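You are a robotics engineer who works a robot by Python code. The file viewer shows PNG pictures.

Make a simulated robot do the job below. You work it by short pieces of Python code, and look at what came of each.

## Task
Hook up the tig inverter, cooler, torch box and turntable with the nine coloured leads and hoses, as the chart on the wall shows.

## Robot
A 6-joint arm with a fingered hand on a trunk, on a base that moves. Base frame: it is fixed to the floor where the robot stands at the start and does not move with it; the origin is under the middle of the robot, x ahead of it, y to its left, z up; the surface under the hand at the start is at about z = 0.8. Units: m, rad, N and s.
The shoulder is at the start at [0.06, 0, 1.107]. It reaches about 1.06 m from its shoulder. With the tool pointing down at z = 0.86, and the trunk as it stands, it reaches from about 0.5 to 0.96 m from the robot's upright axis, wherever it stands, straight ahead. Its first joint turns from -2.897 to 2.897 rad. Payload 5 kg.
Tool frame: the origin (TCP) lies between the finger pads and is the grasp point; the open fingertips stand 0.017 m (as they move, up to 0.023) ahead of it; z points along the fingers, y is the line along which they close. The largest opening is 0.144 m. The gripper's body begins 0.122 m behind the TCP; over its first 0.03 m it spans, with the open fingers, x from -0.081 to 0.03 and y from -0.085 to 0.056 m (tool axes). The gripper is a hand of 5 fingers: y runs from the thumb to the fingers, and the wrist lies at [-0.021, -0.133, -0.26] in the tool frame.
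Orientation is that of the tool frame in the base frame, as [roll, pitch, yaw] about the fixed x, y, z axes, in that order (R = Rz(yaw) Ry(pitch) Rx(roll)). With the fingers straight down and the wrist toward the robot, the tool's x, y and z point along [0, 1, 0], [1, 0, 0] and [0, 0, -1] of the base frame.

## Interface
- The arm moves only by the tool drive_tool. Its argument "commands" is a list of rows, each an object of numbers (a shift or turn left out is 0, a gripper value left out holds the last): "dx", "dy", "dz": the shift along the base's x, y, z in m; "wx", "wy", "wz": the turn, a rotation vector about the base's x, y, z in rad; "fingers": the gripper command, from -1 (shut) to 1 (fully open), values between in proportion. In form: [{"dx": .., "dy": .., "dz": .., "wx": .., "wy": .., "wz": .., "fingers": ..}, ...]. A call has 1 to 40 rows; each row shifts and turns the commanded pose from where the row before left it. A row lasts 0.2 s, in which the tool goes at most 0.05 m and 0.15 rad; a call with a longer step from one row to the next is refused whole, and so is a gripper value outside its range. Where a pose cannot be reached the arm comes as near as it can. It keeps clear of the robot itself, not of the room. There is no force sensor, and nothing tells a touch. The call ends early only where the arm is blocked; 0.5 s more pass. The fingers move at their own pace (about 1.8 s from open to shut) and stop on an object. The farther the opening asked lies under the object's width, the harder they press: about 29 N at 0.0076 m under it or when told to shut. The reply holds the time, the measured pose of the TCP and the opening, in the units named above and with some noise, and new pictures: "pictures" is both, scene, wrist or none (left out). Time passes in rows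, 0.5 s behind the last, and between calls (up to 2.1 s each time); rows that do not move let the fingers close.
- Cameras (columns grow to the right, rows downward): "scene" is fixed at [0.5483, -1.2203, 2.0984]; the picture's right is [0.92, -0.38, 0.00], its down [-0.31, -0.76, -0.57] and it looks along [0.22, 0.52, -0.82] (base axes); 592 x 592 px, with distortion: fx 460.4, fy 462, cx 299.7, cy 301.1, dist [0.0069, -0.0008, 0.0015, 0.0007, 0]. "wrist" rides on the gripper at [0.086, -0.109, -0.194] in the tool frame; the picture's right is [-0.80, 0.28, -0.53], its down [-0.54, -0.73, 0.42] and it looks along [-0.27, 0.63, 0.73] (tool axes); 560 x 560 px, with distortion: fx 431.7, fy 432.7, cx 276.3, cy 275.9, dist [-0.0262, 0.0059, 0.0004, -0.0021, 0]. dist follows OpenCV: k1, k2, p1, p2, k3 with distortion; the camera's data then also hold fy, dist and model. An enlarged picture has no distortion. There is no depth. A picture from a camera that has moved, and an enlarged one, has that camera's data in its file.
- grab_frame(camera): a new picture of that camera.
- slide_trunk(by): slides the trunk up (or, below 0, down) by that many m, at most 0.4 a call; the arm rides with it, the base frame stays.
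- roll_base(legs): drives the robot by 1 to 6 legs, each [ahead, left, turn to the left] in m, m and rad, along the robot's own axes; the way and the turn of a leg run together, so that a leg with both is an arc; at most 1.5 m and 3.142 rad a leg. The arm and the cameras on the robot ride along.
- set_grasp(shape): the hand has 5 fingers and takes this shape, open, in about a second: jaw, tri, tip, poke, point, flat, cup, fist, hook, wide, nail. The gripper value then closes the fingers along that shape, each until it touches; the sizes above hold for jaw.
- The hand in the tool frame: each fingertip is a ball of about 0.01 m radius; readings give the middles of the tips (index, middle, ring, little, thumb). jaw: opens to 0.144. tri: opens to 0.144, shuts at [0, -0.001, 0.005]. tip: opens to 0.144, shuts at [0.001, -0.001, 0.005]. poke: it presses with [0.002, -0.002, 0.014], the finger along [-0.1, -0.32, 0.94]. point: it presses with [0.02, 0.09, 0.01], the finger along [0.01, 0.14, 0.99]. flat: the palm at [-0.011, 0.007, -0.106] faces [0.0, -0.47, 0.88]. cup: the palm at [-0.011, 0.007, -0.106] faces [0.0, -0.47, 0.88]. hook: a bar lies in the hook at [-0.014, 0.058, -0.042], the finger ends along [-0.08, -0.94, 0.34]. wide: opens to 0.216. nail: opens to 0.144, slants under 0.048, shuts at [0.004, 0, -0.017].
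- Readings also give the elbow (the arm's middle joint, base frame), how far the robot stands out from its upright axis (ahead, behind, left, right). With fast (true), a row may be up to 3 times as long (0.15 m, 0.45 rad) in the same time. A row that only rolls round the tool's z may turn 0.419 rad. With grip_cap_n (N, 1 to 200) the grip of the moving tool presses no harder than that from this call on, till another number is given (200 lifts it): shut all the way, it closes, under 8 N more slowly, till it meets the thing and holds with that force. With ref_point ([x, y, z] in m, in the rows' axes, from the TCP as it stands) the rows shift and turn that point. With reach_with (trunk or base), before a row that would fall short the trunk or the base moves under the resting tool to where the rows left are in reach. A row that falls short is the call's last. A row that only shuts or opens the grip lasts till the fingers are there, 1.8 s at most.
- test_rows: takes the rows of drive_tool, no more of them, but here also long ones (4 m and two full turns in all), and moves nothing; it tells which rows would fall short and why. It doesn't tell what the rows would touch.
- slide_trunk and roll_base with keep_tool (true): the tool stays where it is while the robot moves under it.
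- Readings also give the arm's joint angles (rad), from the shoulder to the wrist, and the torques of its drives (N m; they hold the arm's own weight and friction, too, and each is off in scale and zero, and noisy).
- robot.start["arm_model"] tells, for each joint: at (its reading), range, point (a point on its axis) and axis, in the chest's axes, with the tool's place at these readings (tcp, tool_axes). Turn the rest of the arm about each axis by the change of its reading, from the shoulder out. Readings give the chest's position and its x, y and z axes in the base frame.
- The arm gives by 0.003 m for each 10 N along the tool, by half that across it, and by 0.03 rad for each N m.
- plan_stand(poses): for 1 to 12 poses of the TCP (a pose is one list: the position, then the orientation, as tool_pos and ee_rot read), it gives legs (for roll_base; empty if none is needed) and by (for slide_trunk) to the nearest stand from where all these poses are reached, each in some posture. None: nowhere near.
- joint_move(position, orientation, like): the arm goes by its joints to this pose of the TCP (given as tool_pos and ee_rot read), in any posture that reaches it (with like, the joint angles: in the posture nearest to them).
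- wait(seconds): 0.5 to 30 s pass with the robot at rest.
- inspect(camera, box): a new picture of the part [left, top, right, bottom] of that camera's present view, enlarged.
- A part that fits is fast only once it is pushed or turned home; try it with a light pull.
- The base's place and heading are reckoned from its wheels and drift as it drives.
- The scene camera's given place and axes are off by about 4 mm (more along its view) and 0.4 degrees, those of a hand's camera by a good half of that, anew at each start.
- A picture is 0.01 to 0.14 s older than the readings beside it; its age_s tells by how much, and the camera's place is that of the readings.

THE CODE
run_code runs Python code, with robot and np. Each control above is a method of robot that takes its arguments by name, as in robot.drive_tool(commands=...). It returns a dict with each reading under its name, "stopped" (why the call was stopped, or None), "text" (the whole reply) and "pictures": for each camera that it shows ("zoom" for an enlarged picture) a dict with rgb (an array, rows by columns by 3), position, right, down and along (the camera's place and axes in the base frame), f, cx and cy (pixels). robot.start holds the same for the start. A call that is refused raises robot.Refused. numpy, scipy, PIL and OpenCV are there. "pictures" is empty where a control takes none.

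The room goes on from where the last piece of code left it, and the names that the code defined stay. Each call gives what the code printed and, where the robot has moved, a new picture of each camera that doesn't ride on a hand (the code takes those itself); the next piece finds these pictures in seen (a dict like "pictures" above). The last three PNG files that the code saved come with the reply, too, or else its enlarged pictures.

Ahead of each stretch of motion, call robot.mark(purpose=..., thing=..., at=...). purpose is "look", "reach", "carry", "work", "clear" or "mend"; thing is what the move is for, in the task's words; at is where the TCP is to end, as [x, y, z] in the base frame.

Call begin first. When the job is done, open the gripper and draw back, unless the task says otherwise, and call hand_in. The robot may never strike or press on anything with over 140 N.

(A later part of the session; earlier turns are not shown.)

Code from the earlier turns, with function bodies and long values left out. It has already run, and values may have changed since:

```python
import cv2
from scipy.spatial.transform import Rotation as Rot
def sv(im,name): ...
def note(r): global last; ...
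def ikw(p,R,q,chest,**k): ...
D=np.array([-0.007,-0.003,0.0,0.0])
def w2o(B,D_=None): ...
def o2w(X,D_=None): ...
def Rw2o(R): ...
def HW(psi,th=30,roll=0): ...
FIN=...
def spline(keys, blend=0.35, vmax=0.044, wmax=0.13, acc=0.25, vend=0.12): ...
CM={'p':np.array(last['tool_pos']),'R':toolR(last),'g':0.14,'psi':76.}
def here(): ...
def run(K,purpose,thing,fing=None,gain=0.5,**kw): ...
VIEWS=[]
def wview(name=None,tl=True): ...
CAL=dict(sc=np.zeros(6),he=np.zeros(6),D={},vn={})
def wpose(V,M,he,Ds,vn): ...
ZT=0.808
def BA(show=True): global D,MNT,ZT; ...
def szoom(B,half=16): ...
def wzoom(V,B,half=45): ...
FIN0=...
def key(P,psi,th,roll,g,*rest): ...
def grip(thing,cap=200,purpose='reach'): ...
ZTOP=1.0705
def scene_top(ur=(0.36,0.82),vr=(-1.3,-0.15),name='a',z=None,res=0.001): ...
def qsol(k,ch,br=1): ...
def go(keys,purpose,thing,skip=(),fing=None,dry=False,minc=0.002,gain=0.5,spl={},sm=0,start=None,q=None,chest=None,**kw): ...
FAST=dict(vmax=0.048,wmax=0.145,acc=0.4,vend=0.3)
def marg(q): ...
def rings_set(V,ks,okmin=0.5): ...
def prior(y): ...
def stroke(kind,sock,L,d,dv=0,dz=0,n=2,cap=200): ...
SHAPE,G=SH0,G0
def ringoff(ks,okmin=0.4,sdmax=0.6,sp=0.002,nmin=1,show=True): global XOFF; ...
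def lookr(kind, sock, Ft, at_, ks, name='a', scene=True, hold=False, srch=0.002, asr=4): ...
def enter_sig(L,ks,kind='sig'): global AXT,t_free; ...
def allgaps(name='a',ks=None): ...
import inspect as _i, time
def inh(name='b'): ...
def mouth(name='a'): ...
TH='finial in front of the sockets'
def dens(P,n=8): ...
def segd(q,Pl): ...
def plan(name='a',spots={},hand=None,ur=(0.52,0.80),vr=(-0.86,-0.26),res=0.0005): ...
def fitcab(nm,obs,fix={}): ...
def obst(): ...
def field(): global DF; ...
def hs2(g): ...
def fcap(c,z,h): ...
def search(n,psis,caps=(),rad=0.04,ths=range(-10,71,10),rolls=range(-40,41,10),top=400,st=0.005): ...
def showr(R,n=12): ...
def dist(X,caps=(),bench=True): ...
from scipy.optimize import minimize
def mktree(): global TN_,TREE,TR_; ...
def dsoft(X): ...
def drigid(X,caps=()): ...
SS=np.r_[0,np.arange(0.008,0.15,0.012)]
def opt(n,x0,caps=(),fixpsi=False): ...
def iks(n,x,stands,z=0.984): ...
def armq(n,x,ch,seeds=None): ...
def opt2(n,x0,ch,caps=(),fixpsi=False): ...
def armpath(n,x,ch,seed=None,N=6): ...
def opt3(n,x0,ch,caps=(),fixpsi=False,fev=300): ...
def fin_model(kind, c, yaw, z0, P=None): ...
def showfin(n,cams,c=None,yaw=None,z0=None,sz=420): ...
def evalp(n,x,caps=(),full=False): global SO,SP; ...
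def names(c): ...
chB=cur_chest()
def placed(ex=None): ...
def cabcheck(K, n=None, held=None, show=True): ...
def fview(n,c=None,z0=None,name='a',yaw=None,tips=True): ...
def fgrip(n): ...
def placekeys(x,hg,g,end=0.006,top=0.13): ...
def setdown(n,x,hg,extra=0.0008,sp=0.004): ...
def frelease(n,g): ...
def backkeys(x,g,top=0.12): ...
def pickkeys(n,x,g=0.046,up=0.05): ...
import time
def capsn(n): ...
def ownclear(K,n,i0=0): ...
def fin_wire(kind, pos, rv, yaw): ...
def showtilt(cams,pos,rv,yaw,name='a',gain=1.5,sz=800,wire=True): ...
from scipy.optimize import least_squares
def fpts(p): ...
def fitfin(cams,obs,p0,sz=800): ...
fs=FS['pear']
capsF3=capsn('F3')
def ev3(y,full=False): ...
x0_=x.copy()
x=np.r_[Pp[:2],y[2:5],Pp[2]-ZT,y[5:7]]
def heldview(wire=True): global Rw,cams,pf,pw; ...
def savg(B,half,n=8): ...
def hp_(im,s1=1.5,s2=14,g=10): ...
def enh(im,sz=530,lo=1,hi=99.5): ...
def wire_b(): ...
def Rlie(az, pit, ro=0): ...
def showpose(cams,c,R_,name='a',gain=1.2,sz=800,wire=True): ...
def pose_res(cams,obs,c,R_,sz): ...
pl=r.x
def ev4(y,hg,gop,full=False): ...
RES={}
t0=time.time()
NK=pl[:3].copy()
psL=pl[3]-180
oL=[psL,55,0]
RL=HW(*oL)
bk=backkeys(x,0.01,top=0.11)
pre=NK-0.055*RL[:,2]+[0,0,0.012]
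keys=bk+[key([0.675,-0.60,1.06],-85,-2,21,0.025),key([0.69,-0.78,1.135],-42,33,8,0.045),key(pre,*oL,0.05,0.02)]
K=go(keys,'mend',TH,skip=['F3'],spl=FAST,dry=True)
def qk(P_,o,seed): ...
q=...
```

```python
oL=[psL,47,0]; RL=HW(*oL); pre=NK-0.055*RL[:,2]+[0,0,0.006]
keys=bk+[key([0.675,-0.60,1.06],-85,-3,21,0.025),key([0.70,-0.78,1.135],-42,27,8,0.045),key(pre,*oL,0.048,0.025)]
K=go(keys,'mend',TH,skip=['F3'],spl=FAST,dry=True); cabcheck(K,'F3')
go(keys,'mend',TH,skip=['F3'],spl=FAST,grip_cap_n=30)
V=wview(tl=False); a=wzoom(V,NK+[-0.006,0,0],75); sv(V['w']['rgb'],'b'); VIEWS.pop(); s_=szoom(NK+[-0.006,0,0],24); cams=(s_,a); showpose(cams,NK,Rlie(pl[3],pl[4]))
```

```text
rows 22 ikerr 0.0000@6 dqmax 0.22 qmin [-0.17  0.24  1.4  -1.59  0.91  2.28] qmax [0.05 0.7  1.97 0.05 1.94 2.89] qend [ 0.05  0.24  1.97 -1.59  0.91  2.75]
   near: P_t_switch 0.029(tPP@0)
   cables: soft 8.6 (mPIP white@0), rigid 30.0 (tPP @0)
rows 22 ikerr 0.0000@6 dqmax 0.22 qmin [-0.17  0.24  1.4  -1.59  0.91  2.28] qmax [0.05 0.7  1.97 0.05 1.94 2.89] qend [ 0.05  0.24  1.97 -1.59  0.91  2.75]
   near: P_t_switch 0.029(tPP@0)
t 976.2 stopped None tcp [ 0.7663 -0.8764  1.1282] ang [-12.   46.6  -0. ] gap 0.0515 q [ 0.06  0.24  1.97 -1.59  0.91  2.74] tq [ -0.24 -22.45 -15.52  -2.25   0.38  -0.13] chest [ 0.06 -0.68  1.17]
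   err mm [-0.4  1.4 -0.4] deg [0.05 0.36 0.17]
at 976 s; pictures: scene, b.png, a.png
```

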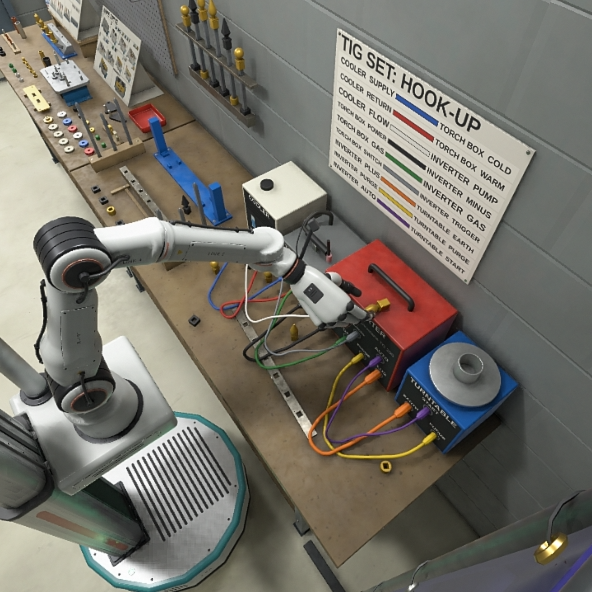

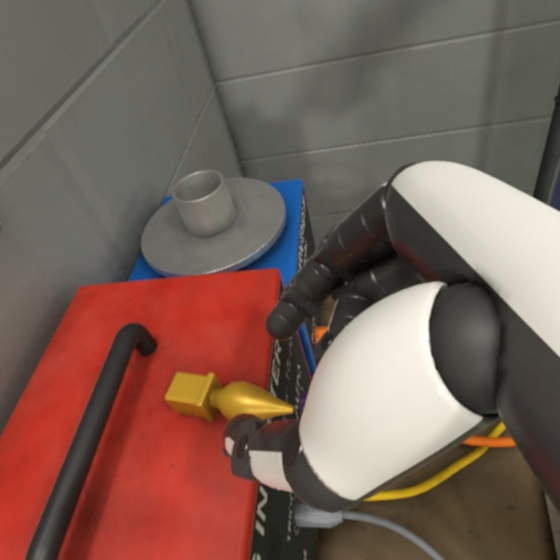

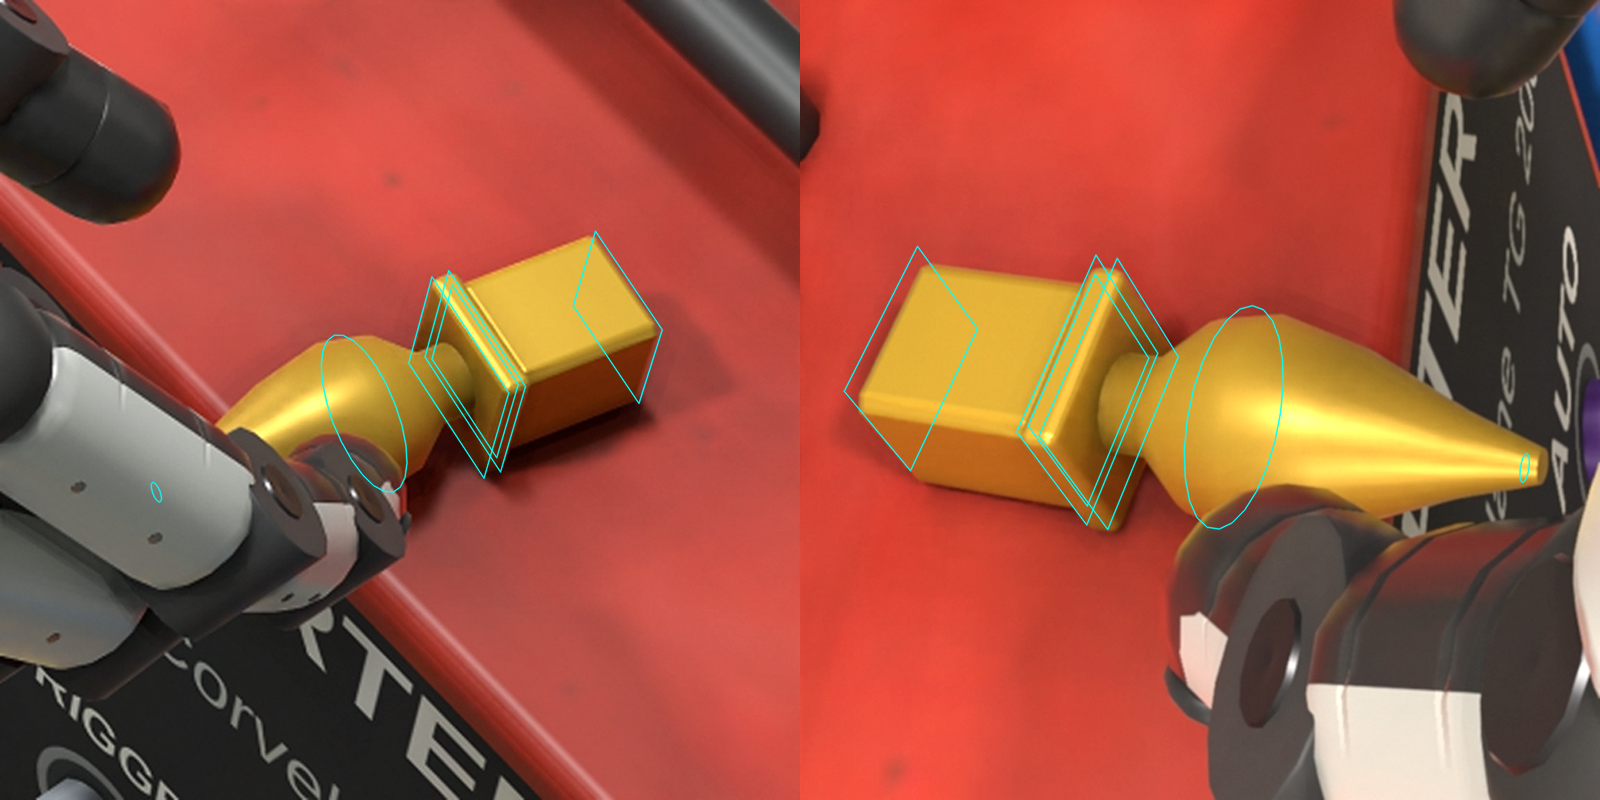

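```python
def wavg(B,half,n=6):
    V=wview(tl=False); P_=[wzoom(V,B,half) for _ in range(n)]; VIEWS.pop(); p=dict(P_[0]); p['rgb']=np.mean([np.array(q['rgb'],float) for q in P_],0); return p
dL=Rlie(pl[3],pl[4])[:,2]
pb=wavg(NK-0.018*dL,36); ph=wavg(NK+0.022*dL,46)
sv(np.vstack([np.hstack([cv2.resize(p['rgb'].astype(np.uint8),(700,700),interpolation=cv2.INTER_CUBIC) for p in (pb,ph)]),np.hstack([cv2.resize(hp_(p['rgb'],1.2,6,30),(700,700)) for p in (pb,ph)])]),'a')
```

```text
at 976 s; pictures: a.png
```

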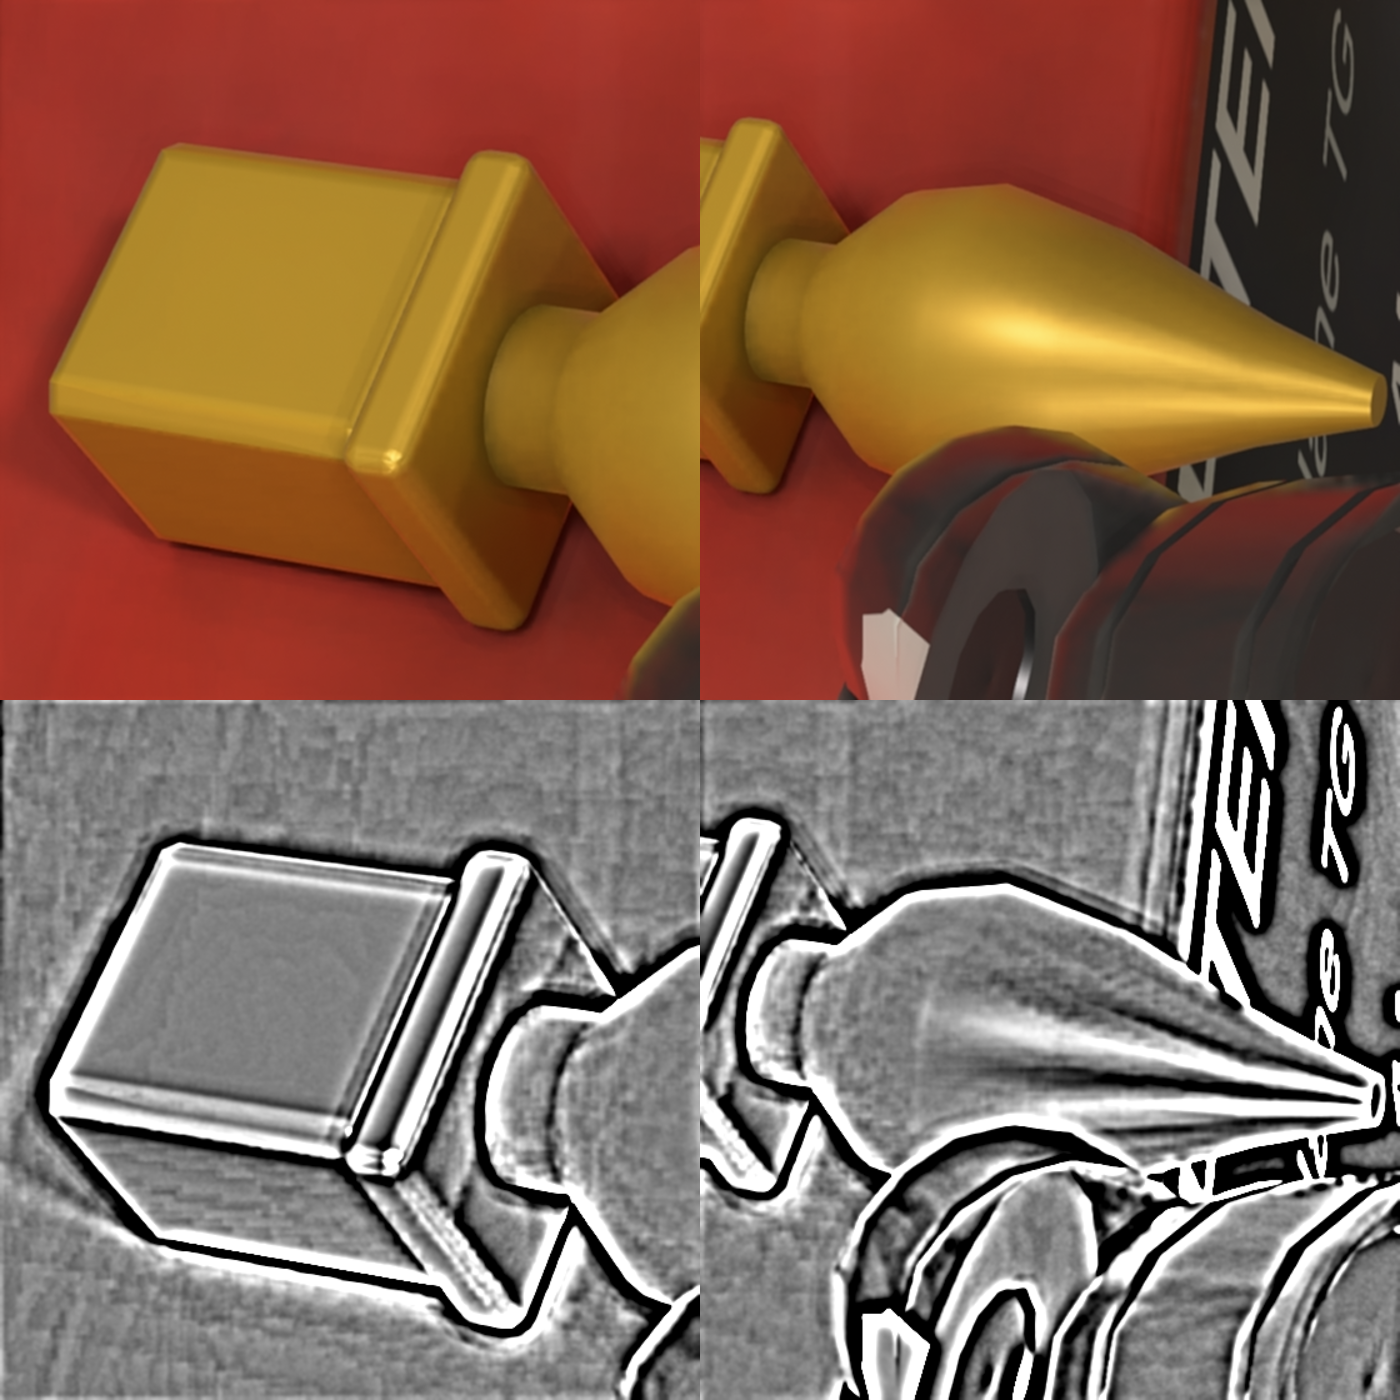

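```python
RF=Rlie(pl[3],pl[4]); cn=lambda a,b,z: NK+RF@[a,b,z-0.0345]
print(RF.round(2))
p1=wavg(cn(0.0095,0.0095,0.004),14,8); p2=wavg(cn(0.0095,0.0095,0.022),14,8); p3=wavg(cn(0.0095,-0.0095,0.022),14,8)
def st(im,sz=530):
    im=np.array(im,np.float32); L=im[...,1]; a_,b_=np.percentile(L,[25,99.8]); return cv2.resize(np.repeat(np.clip((L-a_)/(b_-a_)*255,0,255).astype(np.uint8)[...,None],3,2),(sz,sz),interpolation=cv2.INTER_CUBIC)
sv(np.vstack([np.hstack([cv2.resize(p['rgb'].astype(np.uint8),(530,530)) for p in (p1,p2,p3)]),np.hstack([st(p['rgb']) for p in (p1,p2,p3)])]),'a')
found=[]; seen_=set()
def walk(o,path,dep=0):
    if id(o) in seen_ or dep>5: return
    seen_.add(id(o))
    if isinstance(o,dict):
        if 'rgb' in o and 'along' in o: found.append((path,o)); return
        for k,v in list(o.items()): walk(v,path+'[%r]'%(k,),dep+1)
    elif isinstance(o,(list,tuple)) and len(o)<500:
        for i,v in enumerate(o): walk(v,path+'[%d]'%i,dep+1)
for k,v in list(globals().items()):
    if k not in ('found','seen_') and not k.startswith('__'): walk(v,k)
print(len(found)); from collections import Counter; print(Counter(p.split('[')[0] for p,_ in found))
```

```text
[[ 0.02  0.21 -0.98]
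 [-0.    0.98  0.21]
 [ 1.    0.    0.02]]
665
Counter({'VIEWS': 489, 'TW0': 36, 'T0': 25, 'T1': 25, 'SZ': 18, 'CAMS': 10, 'T2': 9, 'Z': 8, 'T': 6, 'rs': 4, 'TS': 4, 'pics': 2, 'F3_before': 2, 'seen': 1, 'W0': 1, 'S0': 1, 'p': 1, 'a': 1, 'b': 1, 'pz': 1, 'V': 1, 'pa': 1, 'pb': 1, 'pd': 1, 'pe': 1, 'z': 1, 'pz2': 1, 'cw': 1, 'cam': 1, 's_': 1, 'a1': 1, 'a2': 1, 'ZC': 1, 'cam2': 1, 'OBS': 1, 'camL': 1, 'ph': 1, 'p1': 1, 'p2': 1, 'p3': 1})
at 976 s; pictures: a.png
```

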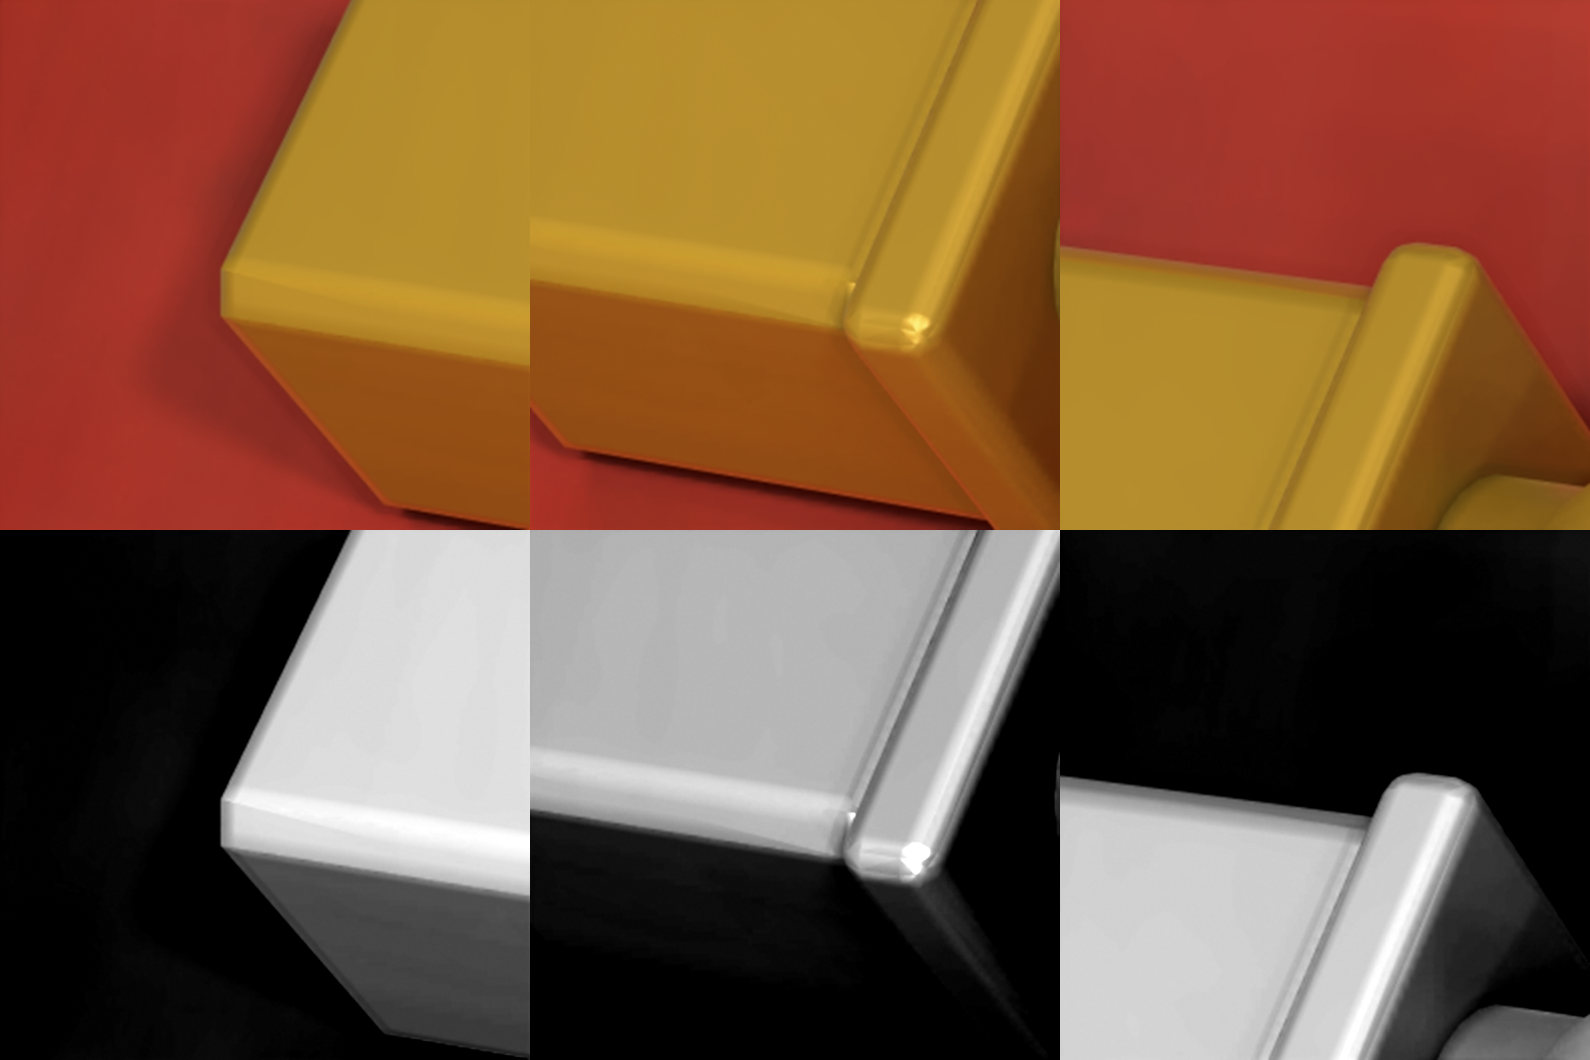

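```python
def qmat(q):
    w,x_,y_,z=q.T; return np.stack([1-2*(y_*y_+z*z),2*(x_*y_-z*w),2*(x_*z+y_*w),2*(x_*y_+z*w),1-2*(x_*x_+z*z),2*(y_*z-x_*w),2*(x_*z-y_*w),2*(y_*z+x_*w),1-2*(x_*x_+y_*y_)],1).reshape(-1,3,3)
def crs(a,b): return np.stack([a[:,1]*b[:,2]-a[:,2]*b[:,1],a[:,2]*b[:,0]-a[:,0]*b[:,2],a[:,0]*b[:,1]-a[:,1]*b[:,0]],1)
CORN=np.array([[a*h,b*h,z] for h,z in ((0.0097,0),(0.012,0.0275)) for a,b in ((1,1),(-1,1),(-1,-1),(1,-1))]); RINGS=[(0.041,0.0123),(0.049,0.0133),(0.063,0.0092),(0.084,0.002)]
def tumble(c,q,v,w,zc,mu,e,T=0.9,dt=0.0015):
    N=len(c); it_,ia=1/0.0207**2,1/0.0093**2; c=c.copy(); q=q.copy(); v=v.copy(); w=w.copy(); act=np.arange(N); out=[np.zeros((N,3)),np.zeros((N,4))]; still=np.zeros(N)
    for s in range(int(T/dt)):
        R_=qmat(q); ax=R_[:,:,2]; v[:,2]-=9.81*dt
        wa=(w*ax).sum(1,keepdims=True); w+=dt*(1-it_/ia)*wa*crs(w,ax)
        dn=ax*ax[:,2:3]-[0,0,1.]; dn/=np.linalg.norm(dn,axis=1,keepdims=True)+1e-9
        rs=[R_@p-ax*zc[:,None] for p in CORN]+[ax*(z-zc)[:,None]+r_*dn for z,r_ in RINGS]; C=[]
        for r_ in rs:
            d=c[:,2]+r_[:,2]; i=np.nonzero((d<0.0006)&(d>-0.004)&(c[:,0]+r_[:,0]>0.787))[0]
            if len(i):
                rr=r_[i]; vn=(v[i]+crs(w[i],rr))[:,2]; tg=np.where(d[i]>0,-d[i]/dt,-0.1*d[i]/dt); tg=np.where((vn<-0.1)&(vn<tg),np.maximum(tg,-e[i]*vn),tg); C.append([i,rr,ax[i],tg,np.zeros((len(i),3))])
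        for k in range(3):
            for i,rr,a_,tg,J in C:
                Iv=lambda t: it_*t+(ia-it_)*(t*a_).sum(1,keepdims=True)*a_
                vp=v[i]+crs(w[i],rr); t=np.stack([rr[:,1],-rr[:,0],0*tg],1); kn=1+(t*Iv(t)).sum(1); jn=np.maximum(J[:,2]+(tg-vp[:,2])/kn,0); dj=np.zeros_like(J); dj[:,2]=jn-J[:,2]
                vp=vp+dj+crs(Iv(crs(rr,dj)),rr); vt=vp*[1,1,0]; sp=np.linalg.norm(vt,axis=1)+1e-9; u_=vt/sp[:,None]; t=crs(rr,u_); jt=J[:,:2]-u_[:,:2]*(sp/(1+(t*Iv(t)).sum(1)))[:,None]; m=np.linalg.norm(jt,axis=1)+1e-12; jt*=np.minimum(1,mu[i]*jn/m)[:,None]; dj[:,:2]=jt-J[:,:2]
                J+=dj; v[i]+=dj; w[i]+=Iv(crs(rr,dj))
        c+=v*dt; a,b=q[:,:1],q[:,1:]; q=q+0.5*dt*np.c_[-(w*b).sum(1),a*w+crs(w,b)]; q/=np.linalg.norm(q,axis=1,keepdims=True)
        still=np.where((np.linalg.norm(v,axis=1)<0.01)&(np.linalg.norm(w,axis=1)<0.6),still+1,0)
        if s%15==14:
            out[0][act]=c; out[1][act]=q; k=(still<20)&(c[:,2]>-0.01)&(c[:,1]>-0.96)&(c[:,0]<0.87)
            act,c,q,v,w,zc,mu,e,still=[a_[k] for a_ in (act,c,q,v,w,zc,mu,e,still)]
            if not len(act): break
    return out
def sample(N,seed):
    g_=np.random.default_rng(seed); U=lambda a,b: g_.uniform(a,b,N); zc=U(0.034,0.042); ph=np.radians(4+26*U(0,1)**1.5); lift=0.018*U(0,1)**2; Rt=HW(*x0_[2:5]); xt=Rt[:,0]; hz=np.array([np.cos(np.radians(169)),np.sin(np.radians(169)),0]); axr=np.cross([0,0,1],hz)
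    ph2=np.radians(U(0,12)); R0=Rot.from_rotvec(np.outer(ph2,-hz))*Rot.from_rotvec(np.outer(ph,axr))*Rot.from_euler('z',(37+U(-10,10))[:,None],degrees=True); ax=R0.as_matrix()[:,:,2]
    head=np.c_[0.8234-lift*0.5,-0.8242+lift*0.15,0.049+lift]+np.outer(U(0.004,0.012),xt); c=head+ax*(zc-0.049)[:,None]; low=np.min([(R0.as_matrix()@p-ax*zc[:,None])[:,2] for p in CORN],0)+c[:,2]; c[:,2]-=np.minimum(low,0)
    d=xt+g_.normal(0,0.25,(N,3)); d/=np.linalg.norm(d,axis=1,keepdims=True); J=d*U(0.05,0.8)[:,None]; t=crs(ax*(U(0.044,0.054)-zc)[:,None],J)
    v=J+np.outer(np.sqrt(lift/0.018),[-0.06,0.03,0.05]); w=t/0.0207**2+np.outer(U(-2,14),axr)+ax*(np.linalg.norm(J,axis=1)/0.013*g_.normal(0,0.35,N))[:,None]
    return c,R0.as_quat()[:,[3,0,1,2]],v,w,zc,U(0.3,1.0),U(0,0.3)**1.5
t0=time.time(); MC=[]
for sd in range(3):
    S=sample(15000,sd); MC.append((S,tumble(*S))); print(time.time()-t0)
def post(MC,sp=0.008,sa=12):
    cs=np.vstack([m[1][0] for m in MC]); R_=qmat(np.vstack([m[1][1] for m in MC])); zc=np.hstack([m[0][4] for m in MC]); ax=R_[:,:,2]; nk=cs+ax*(0.0345-zc)[:,None]; az=np.degrees(np.arctan2(ax[:,1],ax[:,0]))
    ok=(np.abs(ax[:,2])<0.15)&(cs[:,2]>0.008); W=ok*np.exp(-0.5*(((nk[:,:2]-NK[:2])/sp)**2).sum(1)-0.5*(((az-168+180)%360-180)/sa)**2)
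    top=(np.round(np.degrees(np.arctan2(R_[:,2,1],R_[:,2,0]))/90).astype(int))%4
    print('lying %.2f'%ok.mean(),'neff %.0f'%(W.sum()**2/(W**2).sum()),'W %.1f'%W.sum(),{37+90*k:round(float(W[top==k].sum()/W.sum()),2) for k in range(4)}); return W,top
W,top=post(MC); post(MC,0.012,20); post(MC,0.005,8)
```

```text
33.144550800323486
69.58967733383179
104.67112851142883
lying 0.48 neff 148 W 47.2 {37: 0.0, 127: 0.3, 217: 0.69, 307: 0.01}
lying 0.48 neff 831 W 237.0 {37: 0.02, 127: 0.5, 217: 0.45, 307: 0.03}
lying 0.48 neff 40 W 10.8 {37: 0.0, 127: 0.21, 217: 0.79, 307: 0.0}
at 976 s; pictures: none, as the robot has not moved
```

```python
W,top=post(MC,0.007,10)
c0=np.vstack([m[0][0] for m in MC]); R0=qmat(np.vstack([m[0][1] for m in MC])); v0=np.vstack([m[0][2] for m in MC]); w0=np.vstack([m[0][3] for m in MC]); zc=np.hstack([m[0][4] for m in MC]); mu=np.hstack([m[0][5] for m in MC]); ee=np.hstack([m[0][6] for m in MC])
hz=np.array([np.cos(np.radians(169)),np.sin(np.radians(169)),0]); axr=np.cross([0,0,1],hz); ax0=R0[:,:,2]
F=dict(tilt=np.degrees(np.arccos(ax0[:,2])),lift=(c0[:,2]-zc)*1e3,speed=np.linalg.norm(v0,axis=1),vu=v0[:,0],vz=v0[:,2],wr=w0@axr,spin=(w0*ax0).sum(1),spinrel=(w0*ax0).sum(1)*0.013/np.linalg.norm(v0,axis=1),mu=mu,e=ee,zc=zc*1e3)
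for k,f in F.items():
    s='%8s prior %.2f+-%.2f'%(k,f.mean(),f.std())
    for t in (1,2):
        w_=W*(top==t); m=(w_*f).sum()/w_.sum(); s+='   %d: %.2f+-%.2f'%(37+90*t,m,np.sqrt((w_*(f-m)**2).sum()/w_.sum()))
    print(s)
```

```text
lying 0.48 neff 91 W 28.4 {37: 0.0, 127: 0.25, 217: 0.74, 307: 0.01}
    tilt prior 16.21+-7.14   127: 18.48+-7.11   217: 21.41+-5.77
    lift prior 5.56+-4.64   127: 6.57+-5.03   217: 8.73+-4.60
   speed prior 0.41+-0.21   127: 0.29+-0.15   217: 0.15+-0.08
      vu prior -0.05+-0.12   127: -0.14+-0.10   217: -0.06+-0.05
      vz prior -0.07+-0.12   127: 0.02+-0.10   217: 0.00+-0.04
      wr prior 5.32+-5.80   127: 11.67+-5.12   217: 10.72+-3.05
    spin prior 0.60+-12.79   127: -1.99+-3.69   217: -2.70+-5.62
 spinrel prior 0.03+-0.37   127: -0.07+-0.25   217: -0.15+-0.35
      mu prior 0.65+-0.20   127: 0.61+-0.20   217: 0.64+-0.19
       e prior 0.07+-0.05   127: 0.05+-0.04   217: 0.05+-0.05
      zc prior 38.00+-2.32   127: 38.12+-2.54   217: 37.84+-2.35
at 976 s; pictures: none, as the robot has not moved
```

```python
def oy(y0,sc,hg_,gop,fev=260,extra=None):
    f=lambda z:ev4(y0+z*sc,hg_,gop)+(extra(y0+z*sc) if extra else 0); z=np.zeros(7)
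    for k in (1,0.5): r=minimize(f,z,method='Nelder-Mead',options=dict(initial_simplex=np.vstack([z,z+k*np.eye(7)]),maxfev=fev,xatol=0.05,fatol=0.01)); z=r.x
    y=y0+z*sc; print(hg_,'%.1f'%r.fun,ev4(y,hg_,gop,True)); return y
for ps in (-125,-143,-160):
    oy(np.array([0.71,-0.542,ps,-41,0,-0.3,0.0]),np.array([0.004,0.003,0,0,2,0.15,0.15]),0.0345,0.031,160)
Y1=oy(RES[0.047,95].copy(),np.array([0.003,0.003,5,5,3,0.15,0.1]),0.047,0.032)
Y2=oy(RES[0.047,95]+[0.003,0,15,-3,0,0,0],np.array([0.003,0.003,5,5,3,0.15,0.1]),0.047,0.032)
Y3=oy(RES[0.047,95]+[0.003,0,10,-3,0,0,0],np.array([0.003,0.003,5,5,3,0.15,0.1]),0.0345,0.031)
Y4=oy(RES[0.047,-20].copy(),np.array([0.003,0.003,8,5,3,0.15,0.1]),0.047,0.032)
```

```text
0.0345 16.0 [0.711, -0.547, -125.0, -41.0, 2.346, -0.054, 0.149] off 26 soft tMCP+-green@1:-20.5 tMCP+-green@2:-18.4 tbase-green@0:-15.7 tIP-red@0:-13.8 rigid 6.4 tIP fin 9.4/9.0 q [0.11, 0.96, 1.48, 0.46, 1.48, 2.41]
0.0345 12.6 [0.704, -0.541, -143.0, -41.0, 8.722, -0.326, 0.101] off 36 soft tMCP+-grey@0:-12.6 tMCP-grey@0:-12.6 tIP-red@0:-8.4 tPP+-grey@1:-6.8 rigid 23.2 ttip+ fin 11.4/7.2 q [0.07, 0.77, 1.83, 0.9, 1.05, 2.48]
0.0345 9.2 [0.707, -0.542, -160.0, -41.0, 6.4, -0.199, 0.047] off 33 soft ttip+-red@1:-10.0 itip+-blue@1:-8.8 itip-blue@2:-8.0 iDIP-blue@0:-7.8 rigid 24.6 ttip fin 12.1/8.4 q [0.04, 0.71, 1.97, 1.28, 0.88, 2.48]
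0.047 7.3 [0.704, -0.541, 94.885, -37.34, -7.87, -0.316, 0.098] off 36 soft ttip-red@0:-2.5 iDIP-blue@0:-1.7 rPIP-grey@1:0.5 itip+-blue@0:1.3 rigid 3.7 iDIP fin 11.4/7.3 q [-0.58, 0.76, 1.92, -1.95, 1.0, 1.51]
0.047 7.1 [0.705, -0.541, 111.497, -38.982, -5.599, -0.23, 0.061] off 34 soft ttip-red@0:-6.5 itip+-blue@0:-6.0 iDIP-blue@0:-5.6 ttip+-red@0:0.1 rigid 5.1 itip+ fin 11.8/8.0 q [-0.52, 0.69, 2.06, -2.3, 0.86, 1.64]
0.0345 10.7 [0.704, -0.543, 108.638, -33.676, -8.142, -0.212, 0.159] off 34 soft iDIP-blue@0:-9.0 ttip+-red@0:-8.7 ttip-red@1:-6.5 iDIP+-blue@0:-5.8 rigid 5.6 iDIP+ fin 9.3/7.2 q [-0.49, 0.7, 2.08, -2.37, 0.84, 1.82]
0.047 7.0 [0.712, -0.544, -23.785, 24.039, 1.838, -0.028, 0.007] off 27 soft ttip+-blue@0:-10.0 itip-red@1:-10.0 ttip-blue@1:-10.0 itip+-red@0:-9.6 rigid 12.9 ttip fin 13.0/9.5 q [-0.52, 0.9, 1.5, -1.11, 1.42, 2.67]
at 976 s; pictures: none, as the robot has not moved
```

```python
def feas(Pq,o,gap=0.04):
    k=np.array(key(Pq,*o,gap)); R_=HW(*o); W_=k[:3]+R_@[-0.021,-0.133,-0.26]; dW=np.linalg.norm(W_-o2w(chB[0])-[0.06,0,0])
    if dW>0.76 or dW<0.29: return None
    nn,S_=hs2(gap); X=k[:3]+S_[:,:3]@R_.T; cl=min((dsoft(X)[0]-S_[:,3]).min(),(drigid(X,capsF3)-S_[:,3]).min())
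    if cl<0.01: return None
    q=qsol(k,chB)
    if q is None or marg(q)<0.1 or abs(q[4])<0.4: return None
    return q,cl
t0=time.time()
for Pq in ([0.83,-0.78,ZTOP],[0.83,-0.90,ZTOP],[0.82,-0.40,ZTOP],[0.48,-0.65,ZT],[0.48,-0.85,ZT],[0.48,-1.0,ZT]):
    print(Pq)
    for ps in range(-180,180,20):
        a=feas(np.array(Pq)+[0,0,0.04],[ps,-40,-4])
        if a: print('    ',ps,a[0].round(2),'%.0f'%(a[1]*1e3))
print(time.time()-t0)
```

```text
[0.83, -0.78, 1.0705]
     140 [ 0.23  0.29  1.82  1.18  0.41 -2.52] 19
     160 [ 0.35  0.39  1.69  0.97  0.88 -2.82] 29
[0.83, -0.9, 1.0705]
     -160 [0.59 1.07 0.57 0.18 2.17 2.86] 26
     140 [ 0.44  0.39  1.68  1.06  0.63 -2.62] 17
     160 [ 0.54  0.52  1.48  0.82  1.1  -2.89] 25
[0.82, -0.4, 1.0705]
     -180 [-0.24  0.43  1.63  1.02  0.66 -2.61] 27
     -160 [-0.14  0.57  1.42  0.8   1.13 -2.88] 29
     80 [-0.66  1.07  0.57 -1.53  1.8   0.14] 29
     100 [-0.65  0.73  1.15 -1.39  1.25  0.37] 29
     120 [-0.6   0.53  1.47 -1.34  0.78  0.42] 29
[0.48, -0.65, np.float64(0.7998931061411487)]
     -160 [0.54 0.55 2.46 0.96 1.17 2.08] 10
     -60 [ 0.05  0.89  1.64 -0.53  1.91  1.69] 11
     -40 [-0.08  0.91  1.61 -0.73  1.94  1.55] 10
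     0 [-0.33  0.85  1.72 -1.    1.76  1.41] 22
     20 [-0.45  0.79  1.86 -1.12  1.6   1.42] 14
[0.48, -0.85, np.float64(0.7998931061411487)]
     -180 [0.99 0.62 2.27 0.76 1.25 2.18] 82
     -160 [0.94 0.7  2.06 0.4  1.43 2.17] 90
     -140 [0.85 0.79 1.85 0.09 1.63 2.08] 99
     -120 [ 0.74  0.87  1.68 -0.2   1.82  1.93] 104
     -100 [ 0.63  0.94  1.54 -0.46  1.97  1.74] 94
     -80 [ 0.51  0.97  1.47 -0.69  2.05  1.56] 77
     -60 [ 0.39  0.97  1.47 -0.87  2.03  1.42] 44
     -20 [ 0.15  0.88  1.66 -1.1   1.76  1.34] 26
     0 [ 0.04  0.8   1.83 -1.21  1.56  1.37] 11
     20 [-0.05  0.71  2.03 -1.38  1.36  1.46] 15
     40 [-0.11  0.63  2.25 -1.63  1.19  1.61] 52
     60 [-0.12  0.56  2.46 -2.03  1.1   1.79] 77
[0.48, -1.0, np.float64(0.7998931061411487)]
     -180 [1.16 0.79 1.85 0.45 1.48 2.28] 205
     -160 [1.09 0.91 1.61 0.11 1.74 2.16] 215
     -140 [ 1.01  1.02  1.38 -0.22  2.    1.95] 224
     -120 [ 0.91  1.11  1.19 -0.55  2.23  1.67] 234
     -100 [ 0.81  1.18  1.06 -0.86  2.39  1.39] 188
     -80 [ 0.7   1.19  1.03 -1.07  2.39  1.18] 115
     -60 [ 0.59  1.15  1.12 -1.16  2.23  1.11] 52
     -40 [ 0.49  1.06  1.28 -1.21  1.99  1.12] 37
     -20 [ 0.4   0.96  1.5  -1.27  1.73  1.18] 53
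     0 [ 0.32  0.84  1.74 -1.38  1.46  1.27] 10
     20 [ 0.28  0.74  1.98 -1.59  1.23  1.41] 22
     40 [ 0.28  0.64  2.21 -1.94  1.07  1.61] 81
     60 [ 0.35  0.57  2.41 -2.46  1.01  1.82] 105
     140 [1.16 0.6  2.31 1.33 1.09 2.23] 191
     160 [1.19 0.69 2.09 0.85 1.25 2.31] 196
4.874623537063599
at 976 s; pictures: none, as the robot has not moved
```

```python
obs=[(0,'b',(593,232)),(0,'b',(660,331)),(0,'b',(640,404)),(0,'f',(433,275)),(0,'f',(509,391)),(1,'b',(126,259)),(1,'b',(55,404)),(1,'b',(121,481)),(1,'f',(322,265)),(1,'f',(247,440)),(1,'f',(318,536)),(1,'t',(738,468))]
r=least_squares(lambda p:np.r_[pose_res(cams,obs,p[:3],Rlie(p[3],p[4]),800),(p[2]-ZTOP-0.0123)*5e3],pl,x_scale=[1e-3]*3+[1,1]); pl2=r.x; print(pl2.round(4),r.fun.round(0))
showpose(cams,pl2[:3],Rlie(pl2[3],pl2[4]))
V=wview(tl=False); pw,Rw,_,_=wpose(V,MNT,CAL['he'],D,np.zeros(6)); VIEWS.pop(); print('tool by camera model - commanded',((pw-np.array(here()[:3]))*1e3).round(1), G)
NK=pl2[:3]+0.0005*Rlie(pl2[3],pl2[4])[:,2]; oL=[pl2[3]-180,47,0]; RL=HW(*oL); GM=np.array([0.0006,-0.0012,0.0047])
kP=lambda P_,o,g,*r_: list(np.array(P_)-HW(*o)@GM)+list(o)+[g]+list(r_)
keys=[kP(NK-0.015*RL[:,2]+[0,0,0.002],oL,0.042,0.018),kP(NK+[0,0,0.0004]+0.001*RL[:,1],oL,0.040,0.007)]
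K=go(keys,'mend',TH,skip=['F3'],dry=True); scene_top((0.38,0.66),(-1.1,-0.6),'b'); pass
```

```text
[  0.8093  -0.8868   1.0819 168.5766   2.0464] [-5.  2. -4.  1. -8.  2. -6.  5. -4.  5. -4. -4. -4. -3. -3. -1. -1. -2. -2.  2. -2. -1. -7. -3. -4.]
tool by camera model - commanded [-0.8 -0.  -0.4] [0.001  0.     0.0045]
rows 6 ikerr 0.0000@0 dqmax 0.04 qmin [ 0.05  0.24  1.88 -1.66  0.87  2.75] qmax [ 0.08  0.39  1.97 -1.59  0.91  2.85] qend [ 0.08  0.39  1.88 -1.66  0.87  2.85]
   near: inv 0.001(itip@6)
at 976 s; pictures: a.png, b.png
```

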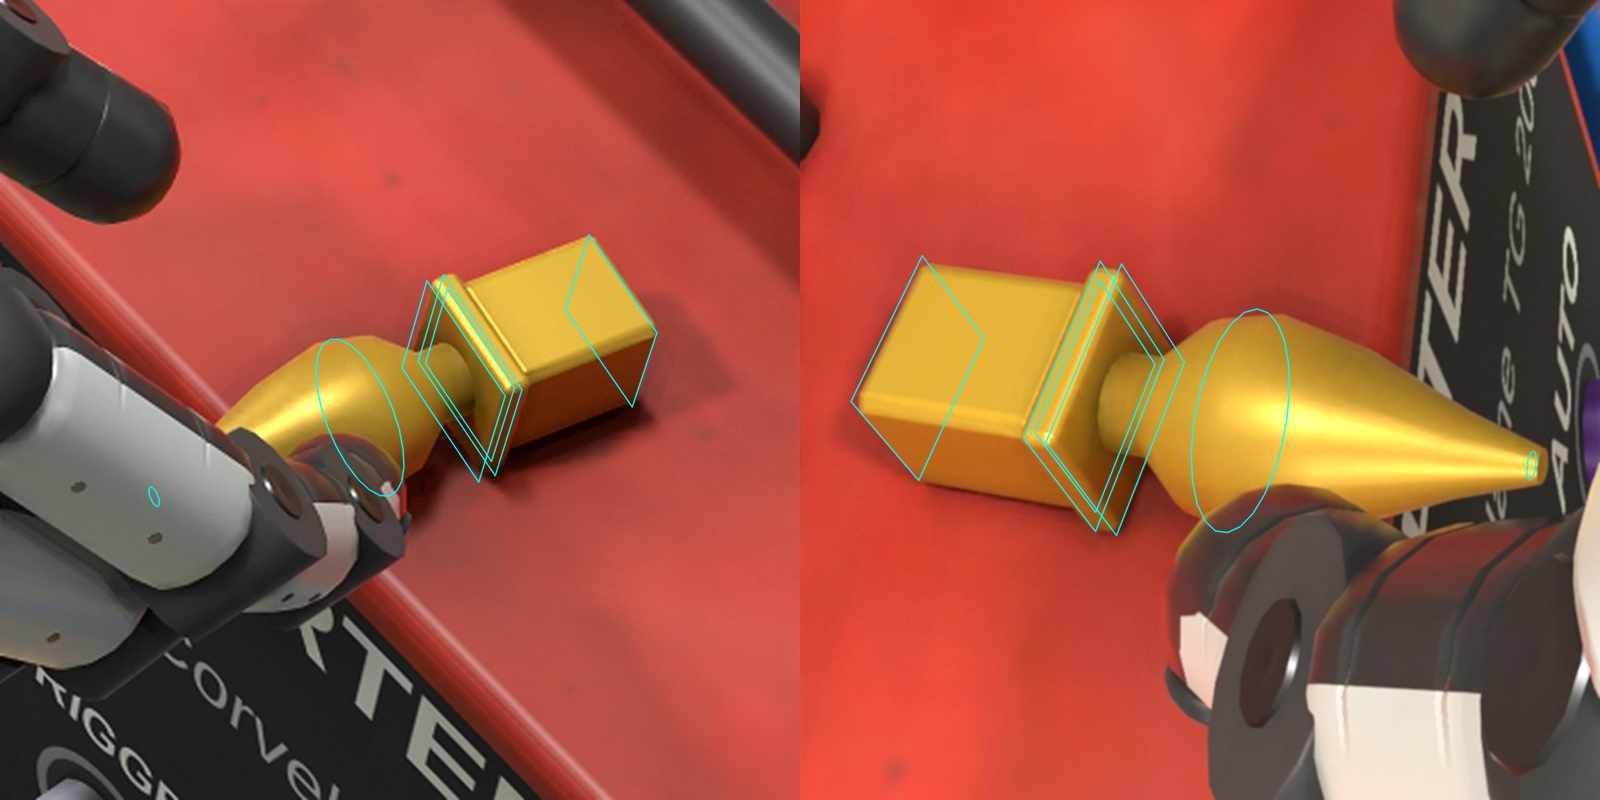

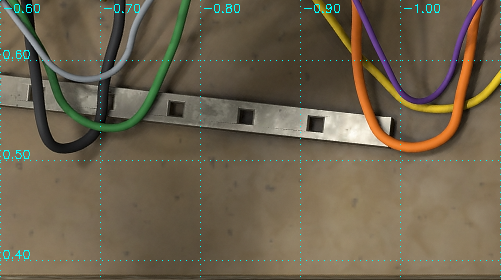

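```python
NK=np.r_[pl2[:2],1.0826]
keys=[kP(NK-0.015*RL[:,2]+[0.0005,0,0.002],oL,0.042,0.018),kP(NK+[0.0005,0,0.0006]+0.0005*RL[:,1],oL,0.040,0.007)]
go(keys,'mend',TH,skip=['F3'],minc=0.0005)
def lview(c,R_,name='a',wire=True,hs=24):
    global cams,pw,Rw
    V=wview(tl=False); pw,Rw,_,_=wpose(V,MNT,CAL['he'],D,np.zeros(6)); B=c+0.006*R_[:,2]; a=wzoom(V,B,85); VIEWS.pop(); cams=(szoom(B,hs),a); showpose(cams,c,R_,name,wire=wire)
    print('closed-tips middle - neck, in finial axes (top, side, along) mm',(R_.T@(pw+Rw@GM-c)*1e3).round(1),'tips z',[(pw+Rw@np.array(t))[2].round(4) for t in np.array(last['fingertips'])[[0,4]]])
lview(NK,Rlie(pl2[3],pl2[4]))
```

```text
rows 6 ikerr 0.0000@0 dqmax 0.04 qmin [ 0.05  0.24  1.87 -1.66  0.87  2.75] qmax [ 0.08  0.4   1.97 -1.59  0.91  2.84] qend [ 0.08  0.4   1.87 -1.66  0.87  2.84]
   near: inv 0.002(itip@6)
t 977.8 stopped None tcp [ 0.8058 -0.8895  1.0871] ang [-11.4  47.2  -0. ] gap 0.0402 q [ 0.08  0.39  1.87 -1.66  0.87  2.84] tq [ -0.08 -24.31 -14.52  -1.94   0.44  -0.21] chest [ 0.06 -0.68  1.17]
   err mm [ 0.1 -1.8  1.1] deg [-0.05 -0.15  0.03]
closed-tips middle - neck, in finial axes (top, side, along) mm [ 1.9 -1.5 -0.6] tips z [np.float64(1.083), np.float64(1.0851)]
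at 978 s; pictures: scene, a.png
```

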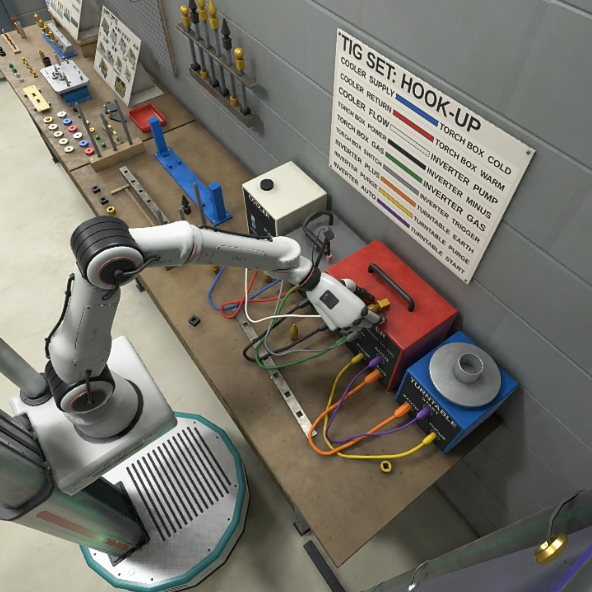

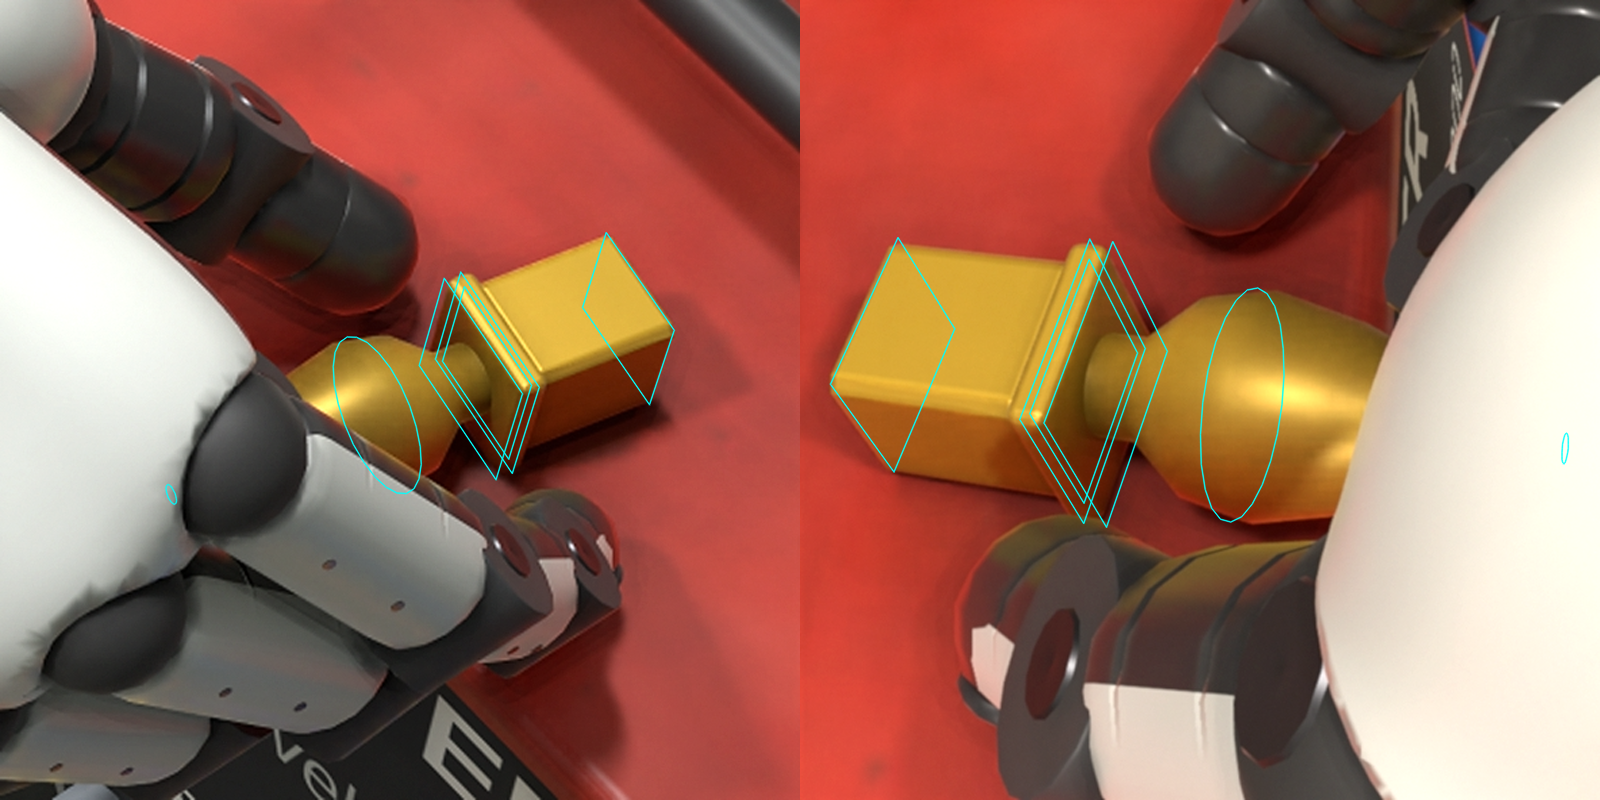

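```python
k=np.array(here()); k1=k.copy(); k1[:3]+=[0,0.001,-0.0016]; k1[6]=0.034
run(np.array([k,k1]),'mend',TH,gain=0.0)
grip(TH,cap=12,purpose='mend'); lview(NK,Rlie(pl2[3],pl2[4]))
```

```text
t 978.5 stopped None tcp [ 0.8061 -0.8876  1.0839] ang [-11.4  47.    0.1] gap 0.0306 q [ 0.08  0.4   1.87 -1.66  0.87  2.85] tq [  0.05 -24.32 -14.41  -1.81   0.46  -0.34] chest [ 0.06 -0.68  1.17]
   err mm [ 0.3  0.  -1. ] deg [ 0.08  0.02 -0.01]
t 979.4 stopped None tcp [ 0.8064 -0.8873  1.0844] ang [-11.4  47.2   0.1] gap 0.0231 q [ 0.08  0.4   1.87 -1.66  0.87  2.85] tq [  0.78 -23.9  -13.89  -1.65   0.67  -0.31] chest [ 0.06 -0.68  1.17]
   tips [0.0017, 0.0168, 0.0039] [0.0022, -0.0187, 0.0029]
closed-tips middle - neck, in finial axes (top, side, along) mm [-0.9  0.1 -0.1] tips z [np.float64(1.083), np.float64(1.0841)]
at 979 s; pictures: scene, a.png
```

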